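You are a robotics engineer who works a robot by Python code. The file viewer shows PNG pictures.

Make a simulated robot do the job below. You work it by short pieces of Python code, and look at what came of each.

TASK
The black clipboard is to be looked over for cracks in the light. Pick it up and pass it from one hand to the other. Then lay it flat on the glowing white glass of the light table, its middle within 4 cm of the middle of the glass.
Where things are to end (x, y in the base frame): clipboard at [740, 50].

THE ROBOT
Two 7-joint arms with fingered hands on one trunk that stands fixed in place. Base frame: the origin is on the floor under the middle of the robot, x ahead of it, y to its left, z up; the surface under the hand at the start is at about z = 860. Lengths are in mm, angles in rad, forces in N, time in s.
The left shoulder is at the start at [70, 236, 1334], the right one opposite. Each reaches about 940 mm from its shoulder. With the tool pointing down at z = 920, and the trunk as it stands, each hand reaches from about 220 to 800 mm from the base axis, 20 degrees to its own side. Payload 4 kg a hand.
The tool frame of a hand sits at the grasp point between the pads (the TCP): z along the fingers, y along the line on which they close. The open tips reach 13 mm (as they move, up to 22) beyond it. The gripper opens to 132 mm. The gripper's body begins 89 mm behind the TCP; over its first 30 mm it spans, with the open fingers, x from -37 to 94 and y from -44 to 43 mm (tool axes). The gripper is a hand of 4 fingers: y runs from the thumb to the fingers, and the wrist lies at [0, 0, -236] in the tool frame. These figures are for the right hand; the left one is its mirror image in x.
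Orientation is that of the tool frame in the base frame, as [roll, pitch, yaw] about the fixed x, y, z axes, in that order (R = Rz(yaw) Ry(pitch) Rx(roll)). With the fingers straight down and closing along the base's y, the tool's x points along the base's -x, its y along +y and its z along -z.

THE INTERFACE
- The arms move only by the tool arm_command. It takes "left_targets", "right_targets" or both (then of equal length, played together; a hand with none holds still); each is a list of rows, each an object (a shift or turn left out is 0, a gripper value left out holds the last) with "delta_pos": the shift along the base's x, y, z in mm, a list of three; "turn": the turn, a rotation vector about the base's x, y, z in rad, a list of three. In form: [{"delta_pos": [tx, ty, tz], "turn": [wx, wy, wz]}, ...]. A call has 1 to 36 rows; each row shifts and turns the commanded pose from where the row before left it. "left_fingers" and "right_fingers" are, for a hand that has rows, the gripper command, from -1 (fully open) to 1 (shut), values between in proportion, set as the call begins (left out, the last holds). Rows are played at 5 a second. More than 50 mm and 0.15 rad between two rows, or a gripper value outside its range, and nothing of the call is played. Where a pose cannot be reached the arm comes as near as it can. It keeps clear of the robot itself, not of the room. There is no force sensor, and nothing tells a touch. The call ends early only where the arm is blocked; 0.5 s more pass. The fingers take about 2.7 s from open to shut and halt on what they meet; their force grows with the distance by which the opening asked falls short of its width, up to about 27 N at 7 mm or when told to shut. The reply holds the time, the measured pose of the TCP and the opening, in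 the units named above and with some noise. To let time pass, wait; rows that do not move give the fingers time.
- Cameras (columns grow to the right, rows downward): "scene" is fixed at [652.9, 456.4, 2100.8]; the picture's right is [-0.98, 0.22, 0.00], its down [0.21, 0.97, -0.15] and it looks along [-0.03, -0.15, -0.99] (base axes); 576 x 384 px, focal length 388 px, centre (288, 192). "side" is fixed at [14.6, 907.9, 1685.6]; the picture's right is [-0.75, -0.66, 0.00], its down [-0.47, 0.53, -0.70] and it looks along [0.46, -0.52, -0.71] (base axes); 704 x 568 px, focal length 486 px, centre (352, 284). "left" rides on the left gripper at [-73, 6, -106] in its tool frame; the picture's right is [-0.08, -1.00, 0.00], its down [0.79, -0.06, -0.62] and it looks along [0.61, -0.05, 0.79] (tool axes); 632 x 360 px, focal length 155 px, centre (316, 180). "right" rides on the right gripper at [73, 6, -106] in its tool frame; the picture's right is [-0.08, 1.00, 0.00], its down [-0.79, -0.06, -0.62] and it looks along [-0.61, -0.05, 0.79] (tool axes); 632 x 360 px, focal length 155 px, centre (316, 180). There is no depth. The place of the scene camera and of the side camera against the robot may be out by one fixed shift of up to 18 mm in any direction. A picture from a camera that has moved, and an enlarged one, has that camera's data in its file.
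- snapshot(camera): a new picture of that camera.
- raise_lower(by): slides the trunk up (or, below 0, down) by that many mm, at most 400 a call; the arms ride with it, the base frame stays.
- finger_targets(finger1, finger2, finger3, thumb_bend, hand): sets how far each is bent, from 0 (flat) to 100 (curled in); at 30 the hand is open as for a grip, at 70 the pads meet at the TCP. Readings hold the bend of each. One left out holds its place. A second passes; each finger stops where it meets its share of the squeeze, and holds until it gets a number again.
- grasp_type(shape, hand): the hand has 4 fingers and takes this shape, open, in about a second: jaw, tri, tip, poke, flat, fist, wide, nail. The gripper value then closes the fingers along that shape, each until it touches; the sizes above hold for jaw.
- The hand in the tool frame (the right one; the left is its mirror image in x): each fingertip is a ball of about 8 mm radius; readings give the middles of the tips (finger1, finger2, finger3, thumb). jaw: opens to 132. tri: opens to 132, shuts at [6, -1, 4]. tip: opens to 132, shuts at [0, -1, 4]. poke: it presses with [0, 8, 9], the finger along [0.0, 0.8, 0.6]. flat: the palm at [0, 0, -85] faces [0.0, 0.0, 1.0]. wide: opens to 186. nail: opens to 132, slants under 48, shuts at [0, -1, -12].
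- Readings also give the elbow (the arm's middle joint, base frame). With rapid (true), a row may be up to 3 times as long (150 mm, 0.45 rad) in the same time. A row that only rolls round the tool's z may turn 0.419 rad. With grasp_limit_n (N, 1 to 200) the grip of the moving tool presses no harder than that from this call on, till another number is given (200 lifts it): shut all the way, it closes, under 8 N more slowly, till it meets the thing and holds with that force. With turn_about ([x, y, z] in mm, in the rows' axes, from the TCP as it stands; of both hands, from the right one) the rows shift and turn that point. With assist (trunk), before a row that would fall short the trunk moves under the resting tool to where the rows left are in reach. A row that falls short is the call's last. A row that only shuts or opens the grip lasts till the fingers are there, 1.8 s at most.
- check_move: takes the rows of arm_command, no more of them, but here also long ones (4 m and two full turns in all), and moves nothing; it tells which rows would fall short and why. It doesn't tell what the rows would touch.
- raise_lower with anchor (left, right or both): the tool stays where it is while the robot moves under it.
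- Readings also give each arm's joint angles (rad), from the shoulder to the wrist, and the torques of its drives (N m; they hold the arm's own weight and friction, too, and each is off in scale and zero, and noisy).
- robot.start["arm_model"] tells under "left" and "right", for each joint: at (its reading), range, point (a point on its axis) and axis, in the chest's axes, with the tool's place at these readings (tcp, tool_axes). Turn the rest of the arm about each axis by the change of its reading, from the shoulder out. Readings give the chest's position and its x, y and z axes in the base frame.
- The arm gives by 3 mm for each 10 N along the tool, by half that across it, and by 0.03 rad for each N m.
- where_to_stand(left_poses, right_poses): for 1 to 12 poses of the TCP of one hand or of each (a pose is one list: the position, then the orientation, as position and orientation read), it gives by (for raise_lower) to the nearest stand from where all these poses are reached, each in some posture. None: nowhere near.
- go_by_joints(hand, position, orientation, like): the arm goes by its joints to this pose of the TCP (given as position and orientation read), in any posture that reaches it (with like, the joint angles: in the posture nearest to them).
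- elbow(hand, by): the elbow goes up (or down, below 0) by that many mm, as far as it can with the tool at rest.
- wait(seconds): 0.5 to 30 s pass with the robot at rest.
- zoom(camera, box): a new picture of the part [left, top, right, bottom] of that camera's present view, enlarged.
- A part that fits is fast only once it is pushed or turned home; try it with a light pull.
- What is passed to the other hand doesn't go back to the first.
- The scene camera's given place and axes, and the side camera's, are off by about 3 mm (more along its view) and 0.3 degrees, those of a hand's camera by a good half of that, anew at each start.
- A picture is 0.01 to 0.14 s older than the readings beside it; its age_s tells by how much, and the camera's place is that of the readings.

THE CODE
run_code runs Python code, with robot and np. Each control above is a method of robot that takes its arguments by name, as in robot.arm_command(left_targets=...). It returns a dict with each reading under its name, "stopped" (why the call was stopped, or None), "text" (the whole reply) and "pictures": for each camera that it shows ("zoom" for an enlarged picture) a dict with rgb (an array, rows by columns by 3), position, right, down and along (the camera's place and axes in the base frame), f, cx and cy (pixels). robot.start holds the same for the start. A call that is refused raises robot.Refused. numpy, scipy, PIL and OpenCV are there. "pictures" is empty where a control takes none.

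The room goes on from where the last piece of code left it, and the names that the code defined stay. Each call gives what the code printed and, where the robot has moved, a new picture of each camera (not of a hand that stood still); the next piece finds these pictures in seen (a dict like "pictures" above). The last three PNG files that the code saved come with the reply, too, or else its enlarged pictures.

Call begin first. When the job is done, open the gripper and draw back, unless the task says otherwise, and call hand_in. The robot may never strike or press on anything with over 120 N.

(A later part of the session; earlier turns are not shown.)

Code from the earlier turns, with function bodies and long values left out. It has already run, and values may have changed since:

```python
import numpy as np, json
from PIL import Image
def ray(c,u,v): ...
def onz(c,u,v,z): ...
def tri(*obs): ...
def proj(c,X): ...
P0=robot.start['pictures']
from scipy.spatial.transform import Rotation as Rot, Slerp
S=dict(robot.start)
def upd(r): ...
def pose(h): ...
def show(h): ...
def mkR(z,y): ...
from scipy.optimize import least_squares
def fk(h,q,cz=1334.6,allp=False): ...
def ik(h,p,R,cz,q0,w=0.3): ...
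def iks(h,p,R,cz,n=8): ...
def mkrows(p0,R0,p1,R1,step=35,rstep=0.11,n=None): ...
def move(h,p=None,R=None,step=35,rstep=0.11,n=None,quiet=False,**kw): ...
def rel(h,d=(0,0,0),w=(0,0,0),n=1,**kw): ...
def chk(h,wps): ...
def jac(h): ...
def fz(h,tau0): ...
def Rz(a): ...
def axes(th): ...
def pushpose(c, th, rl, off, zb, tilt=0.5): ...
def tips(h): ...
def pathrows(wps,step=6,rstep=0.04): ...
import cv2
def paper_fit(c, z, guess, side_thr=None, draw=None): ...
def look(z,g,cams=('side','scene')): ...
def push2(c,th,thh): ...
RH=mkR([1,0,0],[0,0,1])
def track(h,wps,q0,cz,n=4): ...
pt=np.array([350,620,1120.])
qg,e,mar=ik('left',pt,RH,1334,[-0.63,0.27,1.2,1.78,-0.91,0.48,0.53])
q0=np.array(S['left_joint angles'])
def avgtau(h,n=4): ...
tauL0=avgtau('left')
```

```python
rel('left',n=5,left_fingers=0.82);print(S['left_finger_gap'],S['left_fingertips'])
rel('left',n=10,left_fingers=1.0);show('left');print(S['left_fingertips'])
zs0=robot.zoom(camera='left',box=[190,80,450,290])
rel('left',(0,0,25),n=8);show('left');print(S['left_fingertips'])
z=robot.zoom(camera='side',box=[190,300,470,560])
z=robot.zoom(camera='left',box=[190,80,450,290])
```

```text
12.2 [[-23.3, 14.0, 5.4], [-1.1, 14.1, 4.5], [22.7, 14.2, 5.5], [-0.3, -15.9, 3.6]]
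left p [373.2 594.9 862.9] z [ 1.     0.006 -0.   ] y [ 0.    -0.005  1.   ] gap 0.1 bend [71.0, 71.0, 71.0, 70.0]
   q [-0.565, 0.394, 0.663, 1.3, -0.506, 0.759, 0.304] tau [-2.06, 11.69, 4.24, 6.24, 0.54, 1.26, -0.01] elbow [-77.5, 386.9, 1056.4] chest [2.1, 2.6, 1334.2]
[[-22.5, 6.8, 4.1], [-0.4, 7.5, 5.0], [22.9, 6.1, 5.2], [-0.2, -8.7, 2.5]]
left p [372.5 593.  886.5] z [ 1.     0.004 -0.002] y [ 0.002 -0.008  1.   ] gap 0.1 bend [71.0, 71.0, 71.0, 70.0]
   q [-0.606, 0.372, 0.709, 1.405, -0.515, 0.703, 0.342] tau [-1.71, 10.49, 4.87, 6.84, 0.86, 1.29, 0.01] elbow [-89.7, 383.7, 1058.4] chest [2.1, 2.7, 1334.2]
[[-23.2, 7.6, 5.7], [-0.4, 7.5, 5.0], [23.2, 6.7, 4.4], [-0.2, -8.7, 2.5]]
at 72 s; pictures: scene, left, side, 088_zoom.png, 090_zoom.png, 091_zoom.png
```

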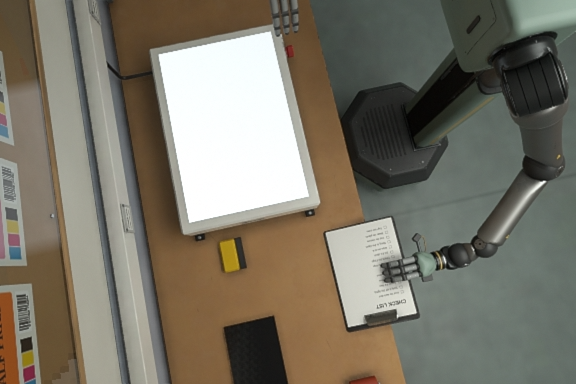

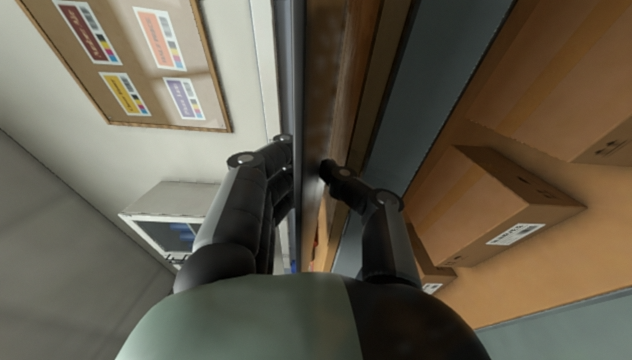

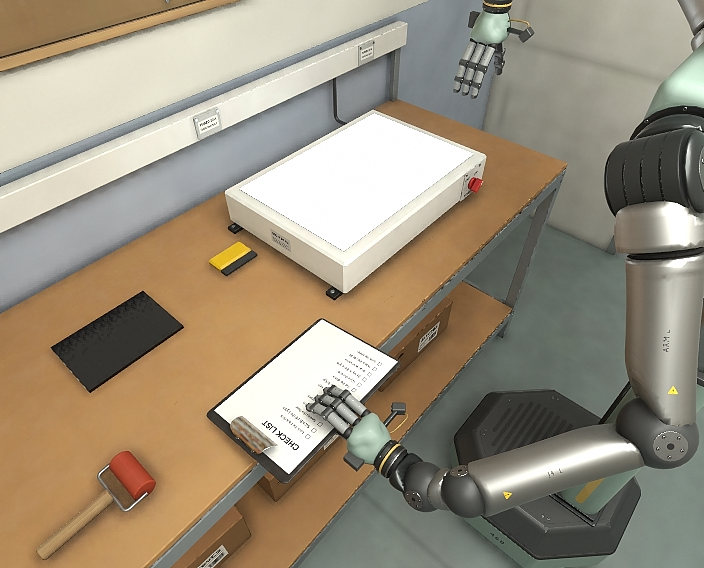

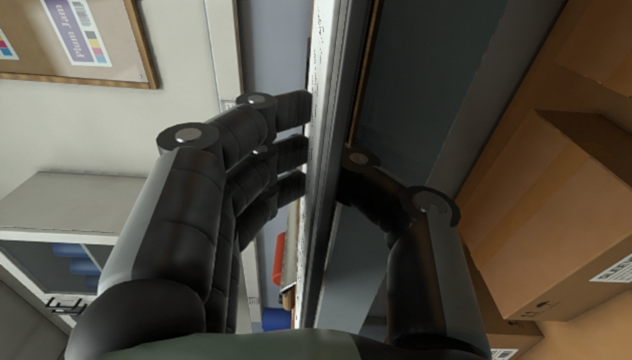

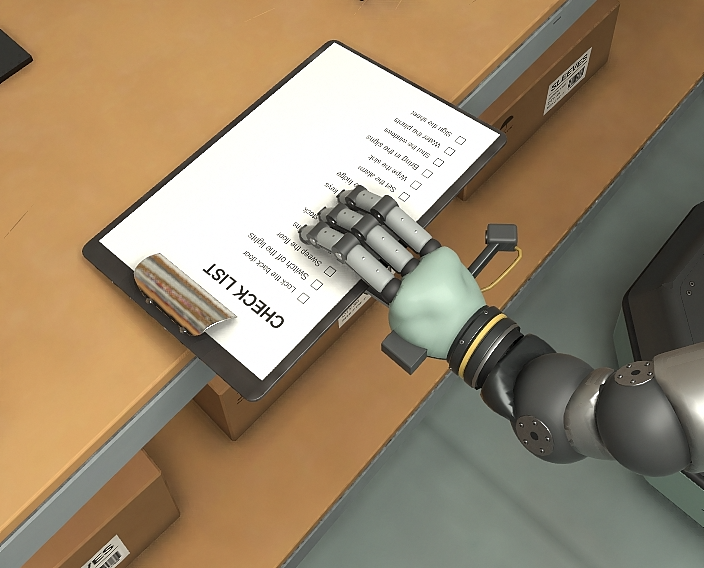

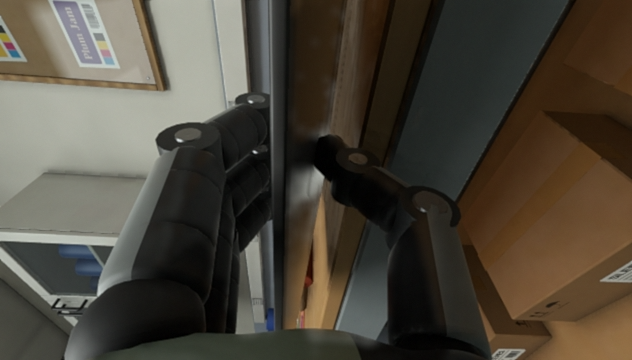

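```python
from scipy.ndimage import map_coordinates
EDG=[(np.array([1,0,0.]),np.array([0,1,0.]),104.5,140),(np.array([-1,0,0.]),np.array([0,1,0.]),104.5,140),(np.array([0,1,0.]),np.array([1,0,0.]),147,98),(np.array([0,-1,0.]),np.array([1,0,0.]),147,98)]
OFF={'scene':np.array([0.6,3.2,0]),'side':np.array([1.1,0.1,0])}
def projv(c,X):
    d=X-c['position'];z=d@c['along']
    return np.stack([c['cx']+c['f']*(d@c['right'])/z,c['cy']+c['f']*(d@c['down'])/z],-1)
def fit6(cs,C,R,rads=(16,8,4,3)):
    gs=[cv2.GaussianBlur(c['rgb'].astype(np.float32).min(2),(0,0),0.7) for c in cs]
    C=np.array(C,float)
    for rad in rads:
        obs=[]
        for c,g in zip(cs,gs):
            for k,(nv,tv,hn,ht) in enumerate(EDG):
                for s in np.linspace(-ht,ht,25):
                    if k==2 and abs(s)<62: continue
                    ds=np.arange(-rad,rad+.01,0.25)
                    X=C+R.apply(nv*(hn+ds[:,None])+tv*s);uv=projv(c,X)
                    if uv.min()<2 or uv[:,0].max()>g.shape[1]-3 or uv[:,1].max()>g.shape[0]-3: continue
                    pr=map_coordinates(g,[uv[:,1]-.5,uv[:,0]-.5],order=1)
                    gr=pr[:-8]-pr[8:];gr=gr*(pr[8:]<130)*(pr[:-8]>120);i=np.argmax(gr)
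                    if gr[i]>25:
                        d=X[i+4]-c['position'];obs.append((k,np.array(c['position']),d/np.linalg.norm(d)))
        K=np.array([o[0] for o in obs]);Pc=np.array([o[1] for o in obs]);D=np.array([o[2] for o in obs])
        N=np.array([EDG[k][0]*EDG[k][2] for k in K]);T=np.array([EDG[k][1] for k in K])
        def f(y):
            Rr=Rot.from_rotvec(y[3:])*R;A=C+y[:3]+Rr.apply(N);n=np.cross(Rr.apply(T),D);n/=np.linalg.norm(n,axis=1)[:,None]
            return ((A-Pc)*n).sum(1)
        s=least_squares(f,np.zeros(6),loss='cauchy',f_scale=1.0 if rad<10 else 3,x_scale=[1,1,1,.01,.01,.01])
        C=C+s.x[:3];R=Rot.from_rotvec(s.x[3:])*R
    return C,R,len(obs),round(float(np.median(np.abs(s.fun))),2)
def look6(C,R,cams=('side','scene'),h=None):
    cs=[]
    for cam in cams:
        c=P0[cam];uv=projv(c,np.array(C)+R.apply([[a,b,0] for a in(-170,170) for b in(-210,210)]))
        lo=np.maximum(uv.min(0),0);hi=np.minimum(uv.max(0),[c['rgb'].shape[1],c['rgb'].shape[0]])
        zz=dict(robot.zoom(camera=cam,box=[int(lo[0]),int(lo[1]),int(hi[0]),int(hi[1])])['pictures']['zoom'])
        zz['position']=zz['position']+OFF[cam];cs.append(zz)
    C,R,n,e=fit6(cs,C,R)
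    print('sheet',C.round(1),'rpy',R.as_euler('xyz').round(3),'normal',R.apply([0,0,1]).round(3),n,e)
    if h:
        p,Rh=pose(h);print(' in hand',Rh.inv().apply(C-p).round(1),'W',(Rh.inv()*R).apply([1,0,0]).round(3),'L',(Rh.inv()*R).apply([0,1,0]).round(3))
    return C,R,cs
Cb,Rb,cs=look6([422,580,880],Rot.from_euler('xyz',[0,0.15,0.018]),h='left')
rel('left',(0,0,0),(0,-0.25,0),n=12);show('left');print(S['left_fingertips'])
Cb,Rb,cs=look6(Cb,Rb,h='left')
z=robot.zoom(camera='left',box=[190,80,450,290])
```

```text
sheet [421.  577.6 880.5] rpy [-0.005  0.152  0.008] normal [0.152 0.006 0.988] 158 0.23
 in hand [-15.7  -5.7  48.4] W [ 0.003 -0.149  0.989] L [ 1.    -0.013 -0.005]
left p [371.  595.8 888.7] z [0.97  0.002 0.242] y [-0.242 -0.004  0.97 ] gap 0.1 bend [70.0, 70.0, 71.0, 70.0]
   q [-0.478, 0.396, 0.632, 1.148, -0.485, 1.051, 0.265] tau [-0.35, 12.09, 4.28, 6.32, 0.42, 1.56, 0.0] elbow [-52.2, 386.3, 1042.3] chest [2.6, 2.8, 1332.8]
[[-23.6, 8.0, 4.9], [-0.4, 7.5, 5.0], [23.0, 5.9, 5.0], [-0.1, -8.5, 3.6]]
sheet [420.6 579.5 886.1] rpy [-0.032  0.078  0.013] normal [0.077 0.033 0.996] 158 0.22
 in hand [-16.4 -14.5  47.4] W [ 0.01  -0.317  0.948] L [ 0.999 -0.031 -0.02 ]
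at 75 s; pictures: scene, left, side, 096_zoom.png, 097_zoom.png, 098_zoom.png
```

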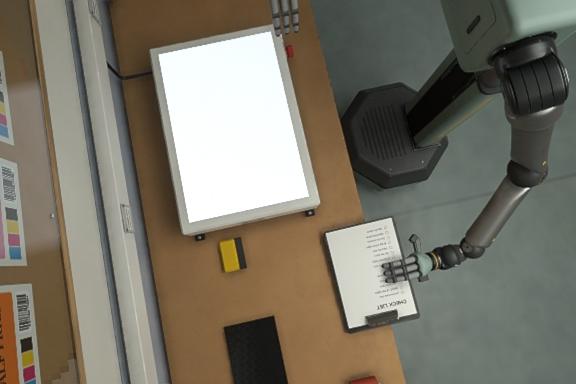

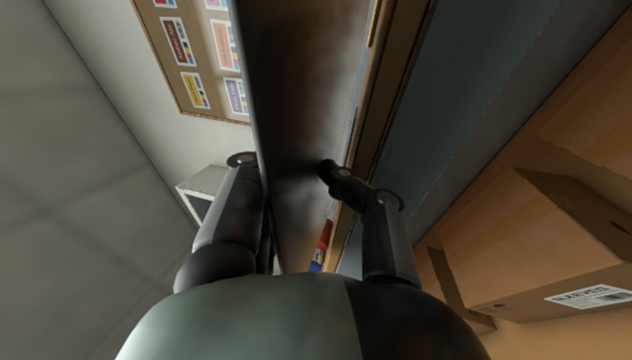

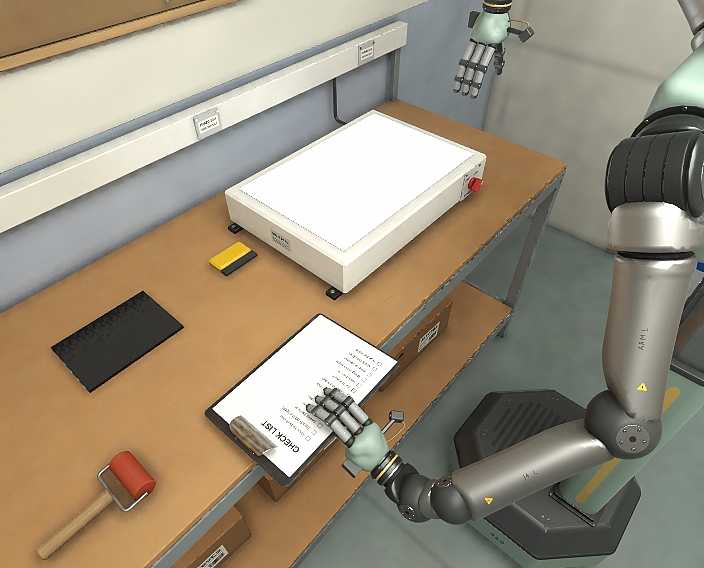

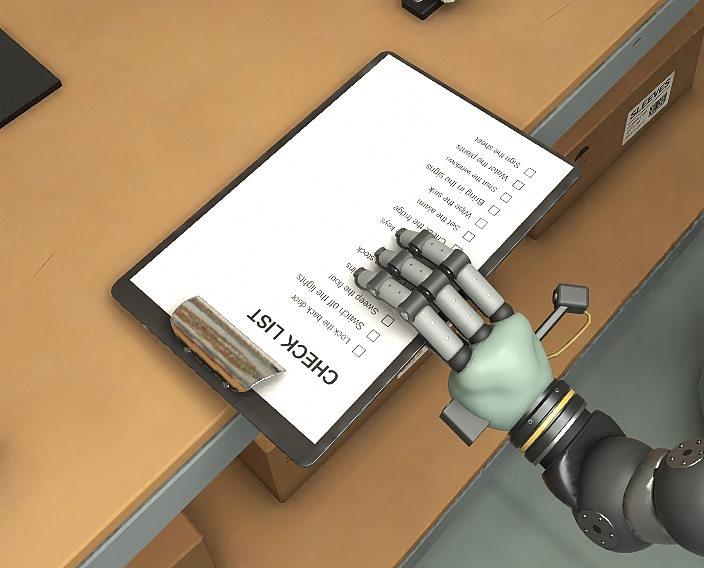

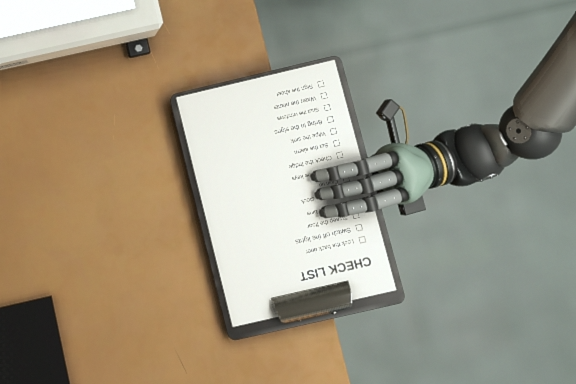

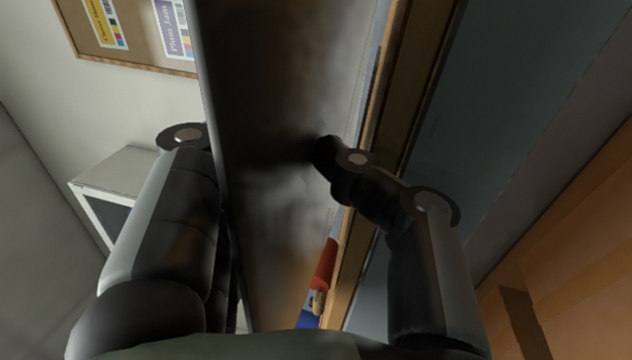

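```python
def inhand(h,C,R):
    p,Rh=pose(h);return Rh.inv().apply(C-p),Rh.inv()*R
def fromhand(h,g):
    p,Rh=pose(h);return p+Rh.apply(g[0]),Rh*g[1]
gL=inhand('left',Cb,Rb)
rel('left',(25,0,50),(0,-0.08,0),n=12)
upd(robot.wait(seconds=1.5));show('left')
Cb,Rb,cs=look6(*fromhand('left',gL),h='left');gL=inhand('left',Cb,Rb)
RP=Rot.from_rotvec([0,-0.33,0])*RH
for X in (500,560,620):
    print(X)
    ql=track('left',[pose('left'),([420,590,1160],RP),([X-20,350,1170],Rz(-np.pi/4)*RP),([X,95,1170],Rz(-np.pi/2)*RP),([X,240,1170],Rz(-np.pi/2)*RP)],S['left_joint angles'],1334,n=3)
    qr=track('right',[([X,-200,1170],Rz(np.pi/2)*RP),([X,-150,1170],Rz(np.pi/2)*RP),([X,5,1170],Rz(np.pi/2)*RP),([520,20,1100],RP),([520,20,978],RP),([400,20,978],RH)],[0.51,1.05,-0.92,2.,-0.4,0.68,0.85],1334,n=3)
```

```text
left p [400.  594.8 937.9] z [0.949 0.001 0.314] y [-0.314 -0.004  0.949] gap 0.1 bend [70.0, 70.0, 71.0, 70.0]
   q [-0.454, 0.367, 0.693, 1.272, -0.489, 0.986, 0.309] tau [0.58, 12.18, 4.13, 7.2, 0.6, 1.47, -0.07] elbow [-47.9, 379.9, 1036.9] chest [2.7, 2.6, 1332.8]
sheet [446.7 579.9 939.2] rpy [-0.027  0.005  0.007] normal [0.005 0.027 1.   ] 158 0.25
 in hand [-15.  -13.4  44.7] W [ 0.005 -0.319  0.948] L [ 1.    -0.028 -0.015]
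500
[ 420  590 1160] [-0.39  0.25  1.09  1.9  -0.72  0.46  0.61] e 0.0 mar 0.61 elbow [ -42.  349. 1024.]
[ 480  350 1170] [-0.39  0.57  0.6   1.94 -0.75  0.75  0.73] e 0.0 mar 0.57 elbow [ -13.  439. 1063.]
[ 500   95 1170] [ 0.42  0.86 -0.6   1.73 -0.48  1.    0.88] e 0.0 mar 0.78 elbow [ 192.  487. 1126.]
[ 500  240 1170] [ 0.39  1.06 -0.54  1.54 -0.54  1.36  0.86] e 0.0 mar 0.65 elbow [ 165.  531. 1176.]
[ 500 -150 1170] [ 0.39  0.94 -0.54  1.68 -0.51  1.13  0.88] e 0.0 mar 0.83 elbow [ 177. -506. 1142.]
[ 500    5 1170] [ 0.5   0.7  -0.74  1.76 -0.44  0.8   0.86] e 0.0 mar 0.75 elbow [ 225. -442. 1100.]
[ 520   20 1100] [-0.09  0.01 -0.97  1.85  0.9   0.25 -0.22] e 0.0 mar 0.42 elbow [  58. -214.  986.]
[520  20 978] [-0.12 -0.05 -0.88  1.45  0.9   0.52  0.04] e 0.0 mar 0.35 elbow [  51. -192.  989.]
[400  20 978] [-0.44  0.04 -1.03  1.9   0.95  0.26 -0.24] e 0.0 mar 0.44 elbow [ -62. -223. 1011.]
560
[ 420  590 1160] [-0.39  0.25  1.09  1.9  -0.72  0.46  0.61] e 0.0 mar 0.61 elbow [ -42.  349. 1024.]
[ 540  350 1170] [-0.24  0.68  0.42  1.81 -0.63  0.72  0.76] e 0.0 mar 0.71 elbow [  37.  464. 1073.]
[ 560   95 1170] [ 0.63  0.78 -0.74  1.5  -0.51  1.08  0.87] e 0.0 mar 0.93 elbow [ 243.  466. 1138.]
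[ 560  240 1170] [ 0.69  0.98 -0.83  1.31 -0.45  1.43  0.92] e 0.0 mar 0.58 elbow [ 222.  512. 1186.]
[ 560 -150 1170] [ 0.63  0.86 -0.73  1.45 -0.53  1.2   0.87] e 0.0 mar 0.81 elbow [ 232. -485. 1154.]
[ 560    5 1170] [ 0.67  0.62 -0.82  1.54 -0.45  0.89  0.86] e 0.0 mar 0.98 elbow [ 270. -420. 1116.]
[ 520   20 1100] [-0.09  0.01 -0.97  1.85  0.9   0.25 -0.22] e 0.0 mar 0.42 elbow [  58. -214.  986.]
[520  20 978] [-0.12 -0.05 -0.88  1.45  0.9   0.52  0.04] e 0.0 mar 0.35 elbow [  51. -192.  989.]
[400  20 978] [-0.44  0.04 -1.03  1.9   0.95  0.26 -0.24] e 0.0 mar 0.44 elbow [ -62. -223. 1011.]
620
[ 420  590 1160] [-0.39  0.25  1.09  1.9  -0.72  0.46  0.61] e 0.0 mar 0.61 elbow [ -42.  349. 1024.]
[ 600  350 1170] [-0.05  0.78  0.19  1.65 -0.49  0.74  0.81] e 0.0 mar 0.86 elbow [  90.  484. 1091.]
[ 620   95 1170] [ 0.84  0.68 -0.9   1.22 -0.52  1.19  0.85] e 0.0 mar 0.82 elbow [ 295.  436. 1159.]
[ 620  240 1170] [ 0.91  0.85 -1.06  1.04 -0.18  1.53  1.15] e 0.0 mar 0.48 elbow [ 276.  480. 1194.]
[ 620 -150 1170] [ 0.87  0.76 -0.94  1.17 -0.5   1.31  0.87] e 0.0 mar 0.69 elbow [ 287. -456. 1175.]
[ 620    5 1170] [ 0.83  0.53 -0.91  1.26 -0.48  1.01  0.84] e 0.0 mar 0.93 elbow [ 314. -389. 1140.]
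[ 520   20 1100] [-0.09  0.01 -0.97  1.85  0.9   0.25 -0.22] e 0.0 mar 0.42 elbow [  58. -214.  986.]
[520  20 978] [-0.12 -0.05 -0.88  1.45  0.9   0.52  0.04] e 0.0 mar 0.35 elbow [  51. -192.  989.]
[400  20 978] [-0.44  0.04 -1.03  1.9   0.95  0.26 -0.24] e 0.0 mar 0.44 elbow [ -62. -223. 1011.]
at 80 s; pictures: scene, left, side, 102_zoom.png, 103_zoom.png
```

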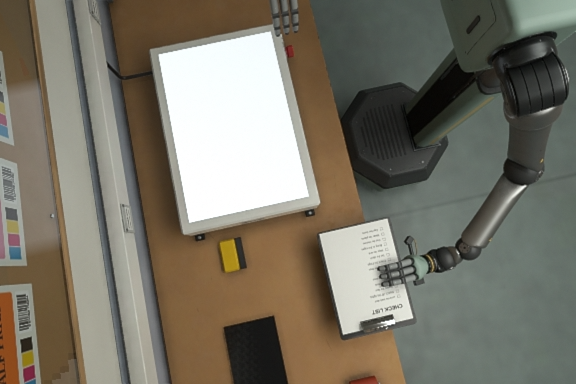

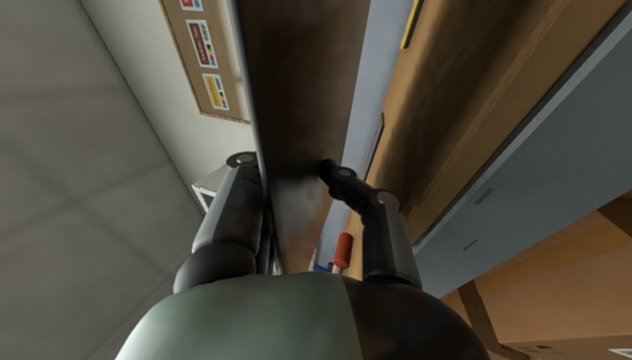

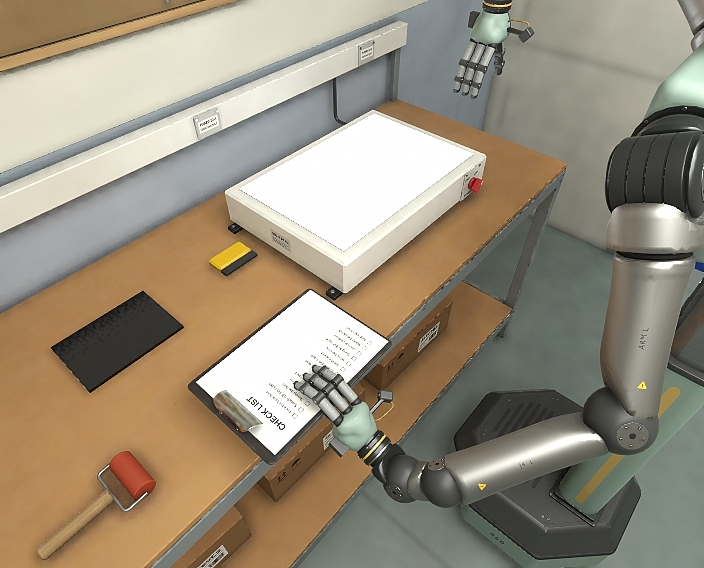

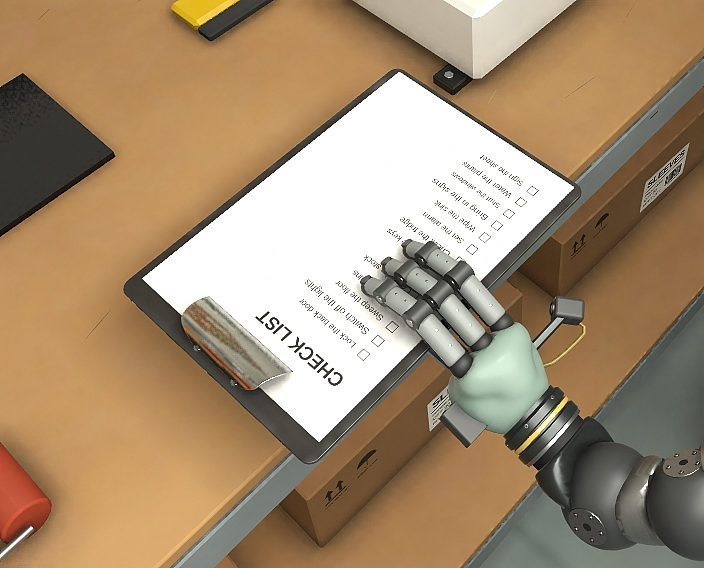

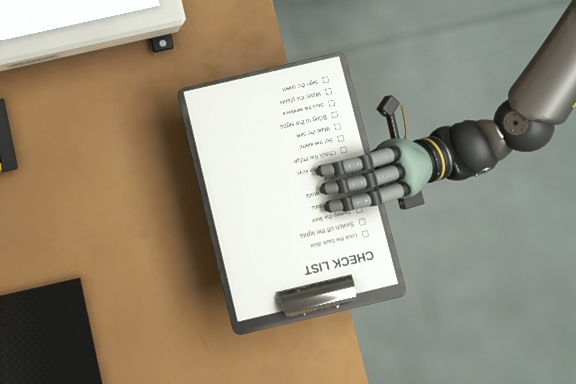

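```python
zr=robot.zoom(camera='right',box=[250,60,420,240])['pictures']['zoom']
pt=np.array([560,-220,1200.]);Rr=Rz(np.pi/2)*Rot.from_rotvec([0,-0.27,0])*RH
qg,e,mar=ik('right',pt,Rr,1334,[0.63,0.86,-0.73,1.45,-0.53,1.2,0.87]);print(qg,e,mar)
q0=np.array(S['right_joint angles'])
for s in np.linspace(0,1,9):
    P,M,pts,_=fk('right',q0*(1-s)+qg*s,1334,True);print(P.round(0),M[:,2].round(2),pts[3].round(0))
try:
    r=upd(robot.go_by_joints(hand='right',position=pt.tolist(),orientation=Rr.as_euler('xyz').tolist(),like=qg.tolist()))
    show('right')
except robot.Refused as ex: print('refused',ex)
```

```text
[ 0.711  1.006 -0.758  1.418 -0.538  1.312  0.929] 0.000530454390420889 0.6949918290474257
[ 537. -150. 1214.] [ 0. -0. -1.] [ 334. -360. 1524.]
[ 522.  -88. 1187.] [-0.15  0.28 -0.95] [ 355. -381. 1471.]
[ 511.  -44. 1181.] [-0.27  0.53 -0.81] [ 365. -402. 1416.]
[ 511.  -22. 1190.] [-0.33  0.72 -0.6 ] [ 362. -423. 1363.]
[ 520.  -25. 1203.] [-0.33  0.86 -0.38] [ 349. -444. 1313.]
[ 536.  -50. 1212.] [-0.28  0.95 -0.16] [ 325. -463. 1270.]
[ 552.  -95. 1214.] [-0.2   0.98  0.03] [ 295. -482. 1235.]
[ 561. -154. 1209.] [-0.1   0.98  0.17] [ 259. -500. 1210.]
[ 560. -220. 1200.] [0.   0.96 0.27] [ 221. -517. 1195.]
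refused it found no way there; nothing moved
at 80 s; pictures: scene, side, 105_zoom.png
```

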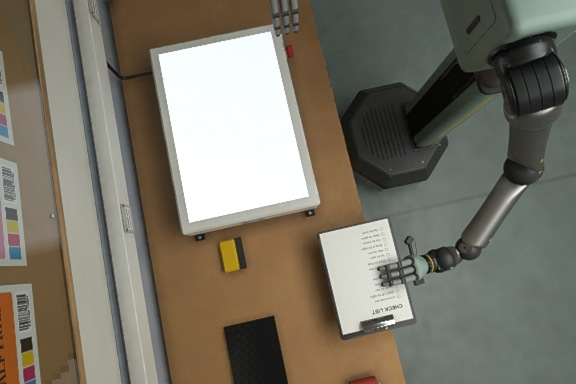

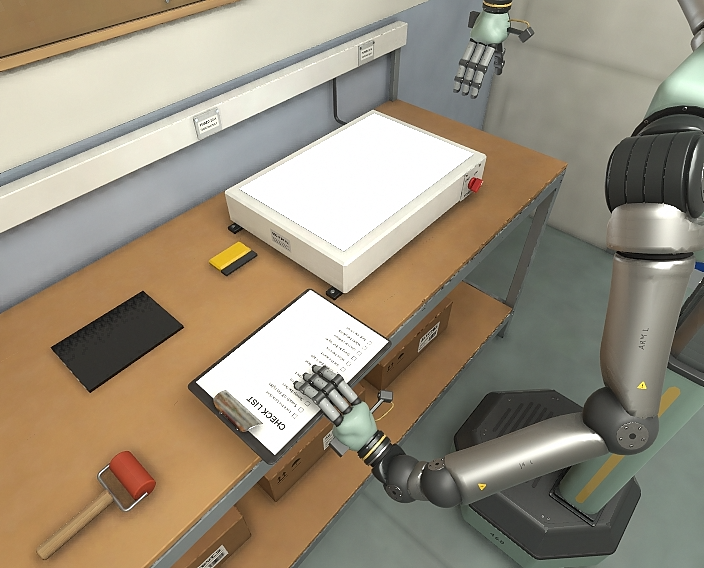

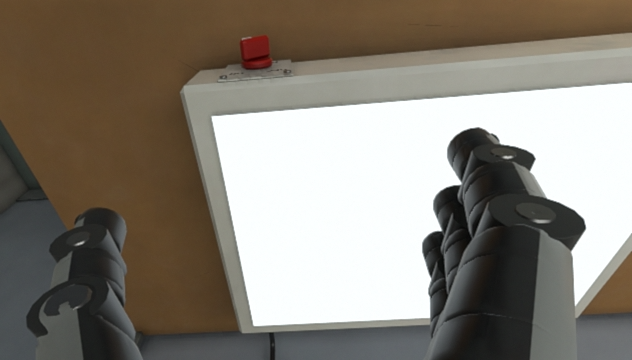

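```python
pt=np.array([560,-170,1200.])
chk('right',[(pt,Rr)])
wps=[]
for s in np.linspace(0,1,5)[1:]:
    P,M=fk('right',q0*(1-s)+qg*s,1334);wps.append((P,Rot.from_matrix(M)))
chk('right',wps)
```

```text
every row is in reach
right fingertips at the last pose, as now bent (base frame): [[535.0, -185.0, 1273.0], [558.0, -185.0, 1273.0], [581.0, -185.0, 1273.0], [558.0, -146.0, 1129.0]]
every row is in reach
right fingertips at the last pose, as now bent (base frame): [[535.0, -235.0, 1273.0], [558.0, -235.0, 1273.0], [581.0, -235.0, 1273.0], [558.0, -196.0, 1130.0]]
at 80 s; pictures: scene, side
```

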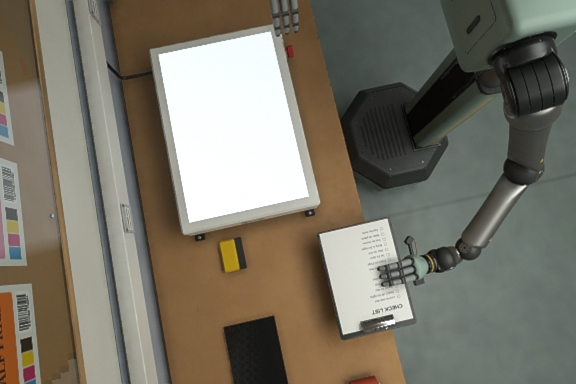

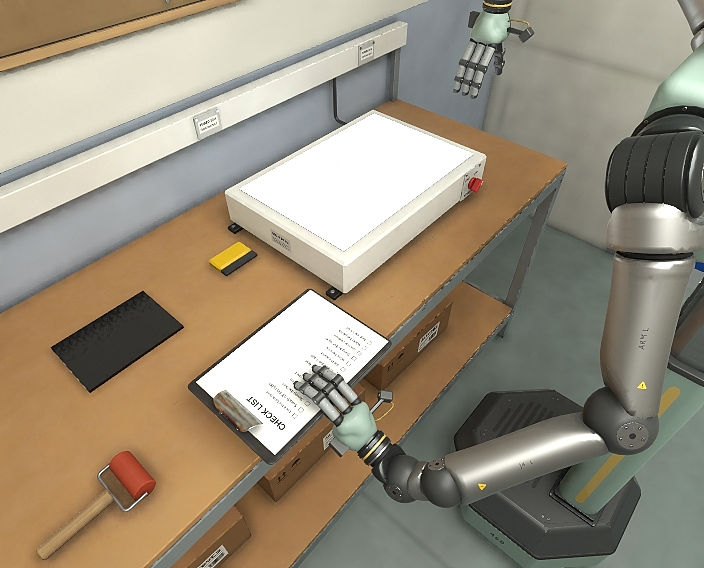

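```python
r=move('right',[560,-190,1190],Rr,rstep=0.09,right_fingers=0.35)
r=move('left',[430,590,1170],RP,step=14)
Cb,Rb,cs=look6(*fromhand('left',gL),h='left')
```

```text
err [-3.4  0.9  0.8] [ 0.002 -0.003 -0.003]
right p [ 556.6 -189.1 1190.8] z [0.002 0.963 0.268] y [-0.004 -0.268  0.963] gap 43.4 bend [57.0, 57.0, 57.0, 57.0]
   q [0.892, 1.068, -1.246, 1.503, 0.307, 1.248, 1.47] tau [25.06, 7.45, 7.13, 4.57, 1.64, 0.14, 0.01] elbow [225.9, -526.7, 1222.7] chest [3.3, 0.0, 1335.2]
err [ 1.  -1.9 -1. ] [-0.001  0.001  0.004]
left p [ 431.   588.1 1169. ] z [0.946 0.004 0.323] y [-0.323 -0.     0.946] gap 0.1 bend [70.0, 71.0, 71.0, 70.0]
   q [-0.494, 0.316, 0.998, 1.941, -0.52, 0.463, 0.705] tau [1.55, 12.04, 4.26, 7.54, 1.82, 1.27, -0.1] elbow [-67.7, 369.7, 1041.9] chest [3.3, -0.1, 1335.2]
sheet [ 478.4  572.3 1169. ] rpy [-0.034 -0.027  0.01 ] normal [-0.027  0.033  0.999] 158 0.26
 in hand [-16.  -15.3  44.8] W [ 0.006 -0.297  0.955] L [ 0.999 -0.029 -0.015]
at 89 s; pictures: scene, right, left, side, 113_zoom.png, 114_zoom.png
```

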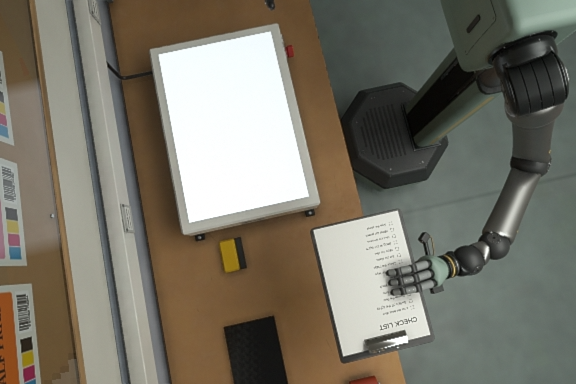

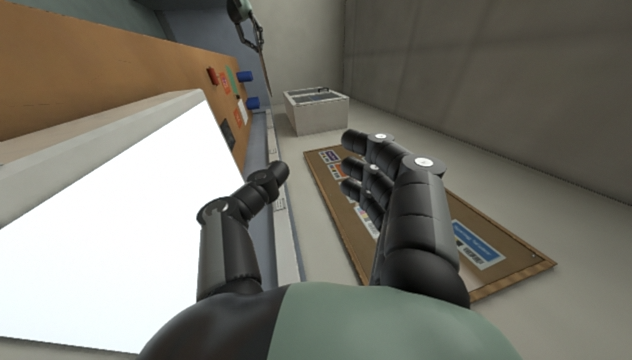

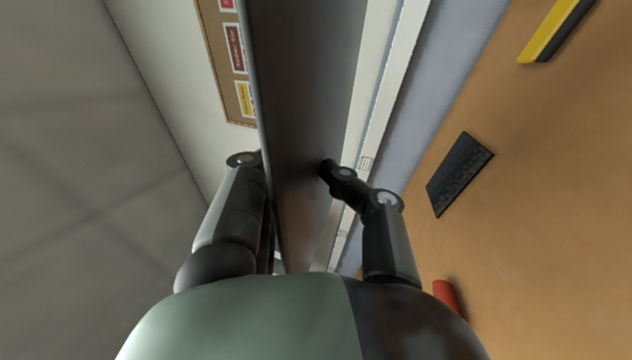

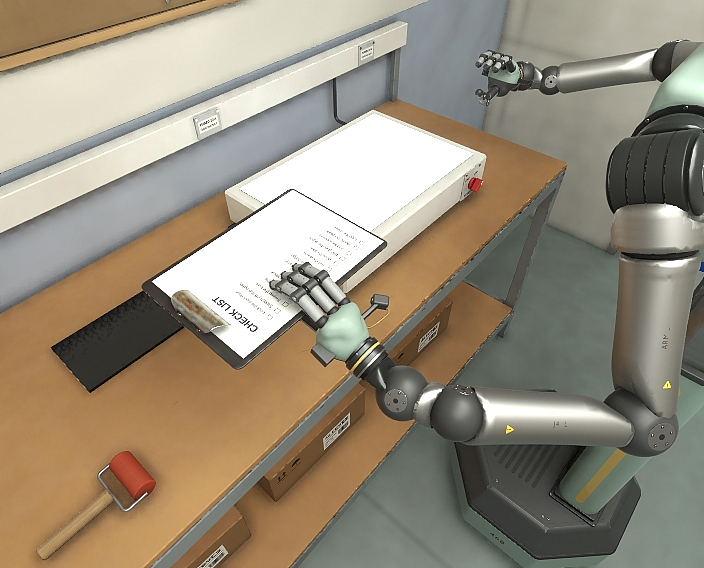

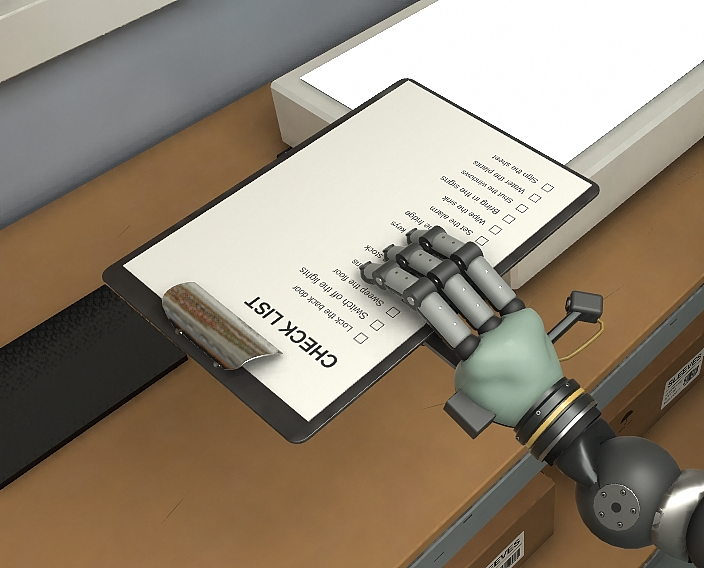

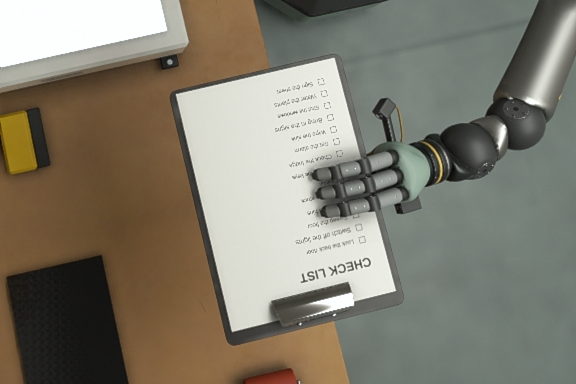

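```python
RP=Rot.from_rotvec([0,-0.315,0])*RH
RLh=Rz(-np.pi/2)*Rot.from_rotvec([0.025,0,0])*RP
w=[([560,360,1170],Rz(-np.pi/4)*RP),([585,120,1170],RLh)]
chk('left',w)
rows=pathrows([pose('left')]+w,step=17,rstep=0.05);print(len(rows))
r=upd(robot.arm_command(left_targets=rows[:36]))
if len(rows)>36 and not r['stopped']: r=upd(robot.arm_command(left_targets=rows[36:]))
show('left');show('right')
Cb,Rb,cs=look6(*fromhand('left',gL),h='left')
```

```text
every row is in reach
left fingertips at the last pose, as now bent (base frame): [[561.0, 119.0, 1178.0], [584.0, 118.0, 1177.0], [607.0, 118.0, 1178.0], [584.0, 116.0, 1162.0]]
32
left p [ 586.7  118.9 1171.6] z [-0.01  -0.951  0.31 ] y [-0.023  0.311  0.95 ] gap 0.1 bend [71.0, 71.0, 71.0, 70.0]
   q [0.693, 0.667, -0.548, 1.288, -1.045, 1.08, 0.489] tau [23.96, 6.31, 6.38, 5.73, 0.94, 1.26, -0.05] elbow [272.8, 437.8, 1134.6] chest [5.0, 0.1, 1333.8]
right p [ 556.8 -189.7 1191.7] z [0.001 0.963 0.268] y [-0.003 -0.268  0.963] gap 43.4 bend [57.0, 57.0, 57.0, 57.0]
   q [0.89, 1.075, -1.246, 1.513, 0.307, 1.244, 1.468] tau [25.01, 7.19, 6.87, 4.04, 1.74, 0.31, -0.08] elbow [224.5, -526.8, 1225.2] chest [5.0, 0.1, 1333.8]
sheet [ 573.1   72.4 1173.1] rpy [ 0.015 -0.042 -1.564] normal [-0.015  0.042  0.999] 156 0.25
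 in hand [-13.5 -12.7  44.7] W [ 0.01  -0.27   0.963] L [ 1.    -0.007 -0.012]
at 96 s; pictures: scene, left, side, 118_zoom.png, 119_zoom.png
```

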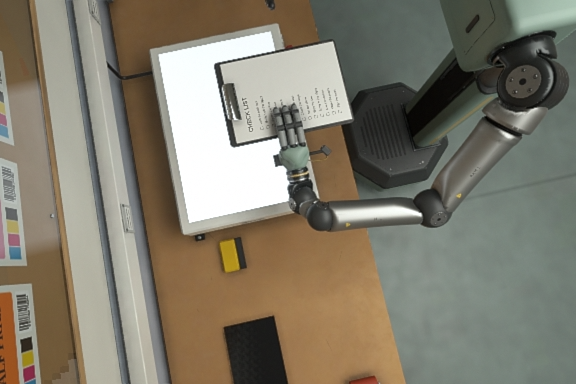

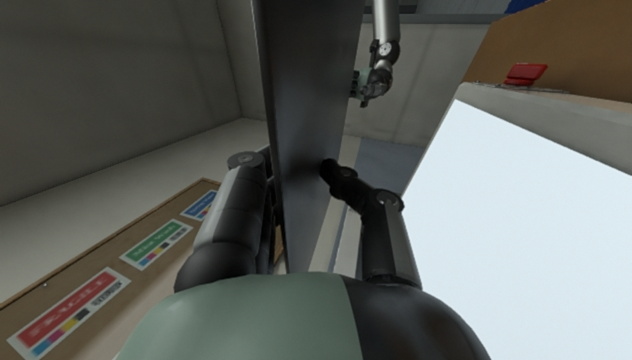

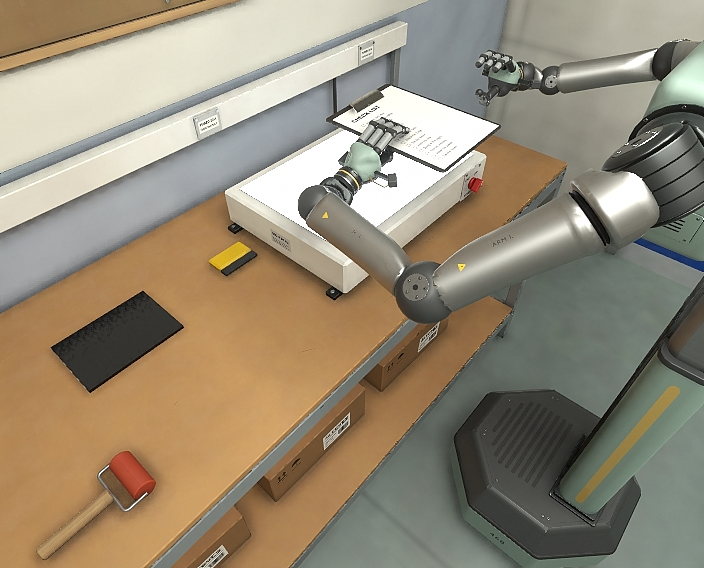

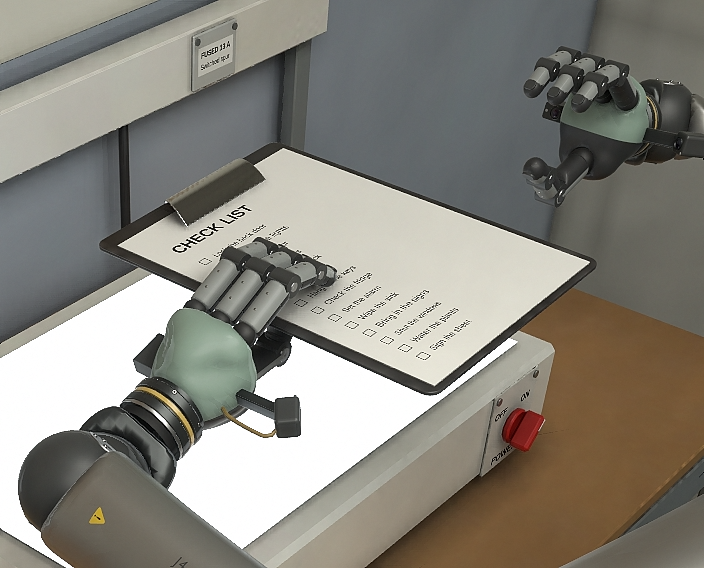

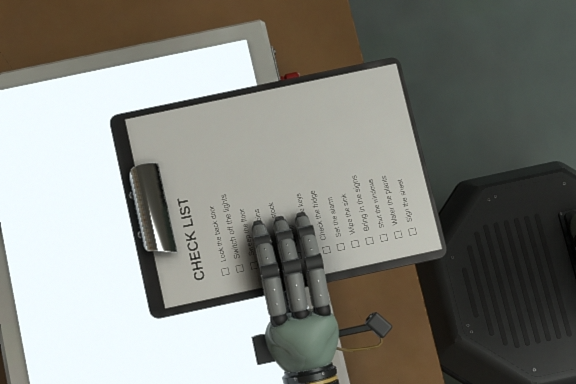

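```python
Wb=Rb.apply([1,0,0]);Lb=Rb.apply([0,1,0]);Nb=Rb.apply([0,0,1])
PIT=0.26
RRg=mkR(-Wb*np.cos(PIT)+Nb*np.sin(PIT),Nb)
contact=Cb+Lb*21+Wb*(113-70)-Nb*1.8
pRg=contact-RRg.apply([0,-1,4.3]);print(pRg)
chk('right',[(pRg+Wb*100,RRg),(pRg,RRg)])
r=move('right',pRg+Wb*100,RRg,step=15)
z=robot.zoom(camera='right',box=[190,60,450,290])
```

```text
[ 594.434   25.149 1173.457]
every row is in reach
right fingertips at the last pose, as now bent (base frame): [[571.0, 24.0, 1203.0], [594.0, 24.0, 1203.0], [617.0, 25.0, 1203.0], [595.0, 35.0, 1144.0]]
err [ 0.6  3.  -0.4] [0.002 0.005 0.001]
right p [ 595.7  -71.8 1177.3] z [-0.011  0.976  0.218] y [-0.008 -0.218  0.976] gap 43.4 bend [57.0, 57.0, 57.0, 57.0]
   q [1.07, 0.852, -1.431, 1.457, 0.22, 1.056, 1.354] tau [29.86, 3.35, 6.85, 3.65, 1.85, 0.29, -0.17] elbow [293.8, -474.2, 1216.9] chest [5.0, 0.9, 1335.0]
at 98 s; pictures: scene, right, side, 123_zoom.png
```

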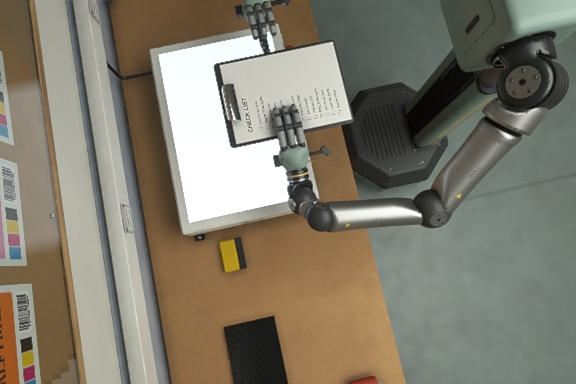

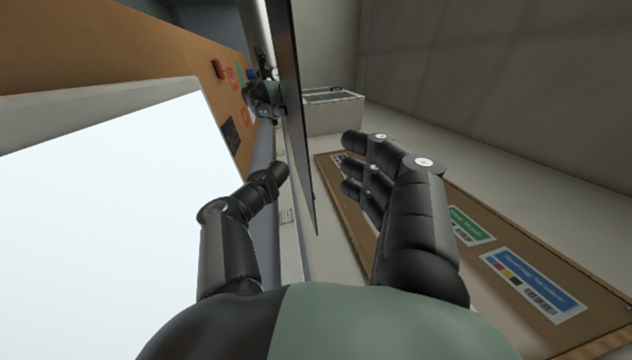

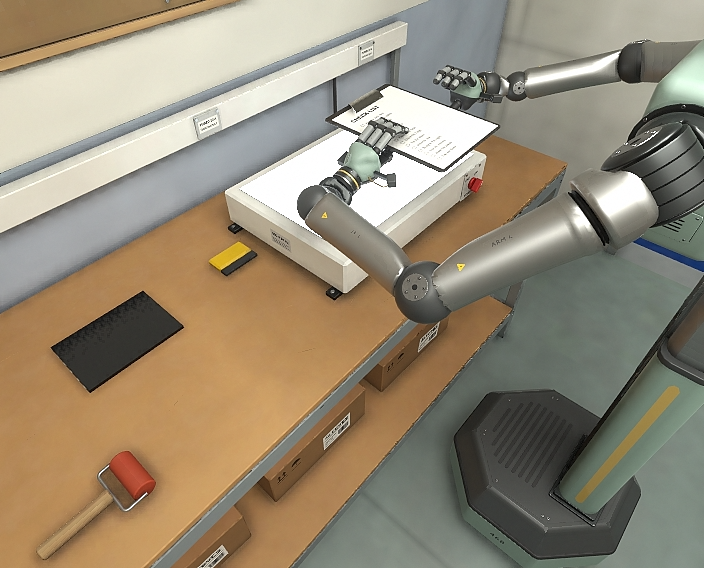

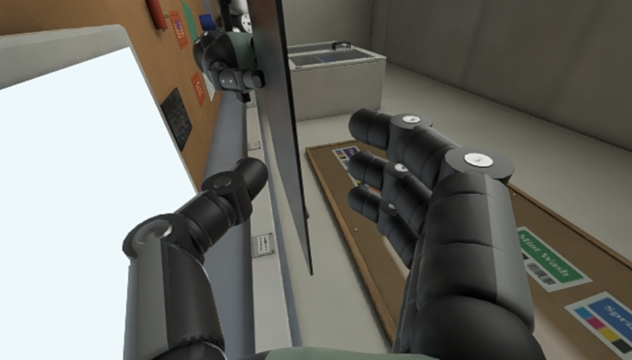

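```python
def overlay(c,C,R,name):
    im=c['rgb'].copy()
    X=[]
    for a,b in [((-113,-152.5),(113,-152.5)),((113,-152.5),(113,163.5)),((113,163.5),(-113,163.5)),((-113,163.5),(-113,-152.5))]:
        for s in np.linspace(0,1,30): X.append([a[0]+(b[0]-a[0])*s,a[1]+(b[1]-a[1])*s,-0.3])
    X=C+R.apply(X);ok=(X-c['position'])@c['along']>15
    for u,v in projv(c,X[ok]):
        if abs(u)<5000 and abs(v)<5000: cv2.circle(im,(int(u),int(v)),1,(255,0,0),-1)
    Image.fromarray(im).save(name)
overlay(z['pictures']['zoom'],Cb,Rb,'ov.png')
c=z['pictures']['zoom']
for uv in [(281,0),(294,100),(312,272)]:
    p,d=ray(c,*uv);t=(-40.6-p[1])/d[1];X=p+t*d;print(X,(X-Cb)@Nb)
```

```text
[ 522.318  -40.6   1176.076] -1.0023294904495426
[ 566.691  -40.6   1176.999] -0.7574847610889135
[ 731.614  -40.6   1176.197] -4.073135436781367
at 98 s; pictures: ov.png
```

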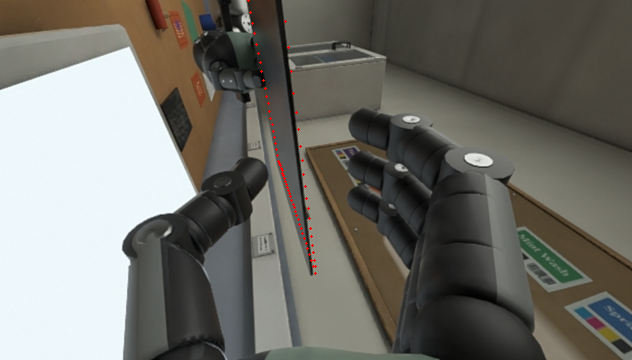

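```python
r=move('right',pRg+[0,0,-1],RRg,step=9)
tauR0=avgtau('right',3);tauL1=np.array(S['left_joint torques'])
rel('right',n=6,right_fingers=0.78);show('right');show('left')
z=robot.zoom(camera='right',box=[190,60,450,290])
Cb2,Rb2,cs=look6(Cb,Rb,h='right')
```

```text
err [ 2.8 -2.2 -0.7] [ 0.    -0.002  0.003]
right p [ 597.2   22.9 1171.8] z [-0.014  0.976  0.216] y [-0.014 -0.216  0.976] gap 43.4 bend [57.0, 57.0, 57.0, 57.0]
   q [1.103, 0.691, -1.494, 1.463, 0.216, 0.892, 1.299] tau [30.22, 2.52, 7.34, 5.16, 2.05, 0.28, -0.2] elbow [329.3, -434.9, 1210.2] chest [4.9, 1.1, 1335.1]
right p [ 597.1   22.5 1171.9] z [-0.014  0.976  0.216] y [-0.014 -0.216  0.976] gap 13.7 bend [66.0, 66.0, 66.0, 66.0]
   q [1.103, 0.691, -1.494, 1.463, 0.216, 0.89, 1.297] tau [30.39, 2.27, 7.43, 4.8, 2.2, 0.44, -0.09] elbow [329.3, -434.9, 1210.2] chest [4.8, 0.9, 1335.1]
left p [ 586.7  119.6 1171.4] z [-0.008 -0.951  0.31 ] y [-0.024  0.311  0.95 ] gap 0.1 bend [71.0, 71.0, 71.0, 70.0]
   q [0.693, 0.668, -0.548, 1.288, -1.045, 1.08, 0.489] tau [24.51, 5.94, 6.32, 5.7, 0.94, 1.36, -0.05] elbow [272.8, 437.8, 1134.6] chest [4.8, 0.9, 1335.1]
sheet [ 573.9   73.4 1173.1] rpy [ 0.016 -0.04  -1.565] normal [-0.016  0.04   0.999] 141 0.26
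 in hand [22.6 -9.5 50.3] W [ 0.005  0.255 -0.967] L [-1.    -0.    -0.005]
at 105 s; pictures: scene, right, side, 130_zoom.png, 131_zoom.png, 132_zoom.png
```

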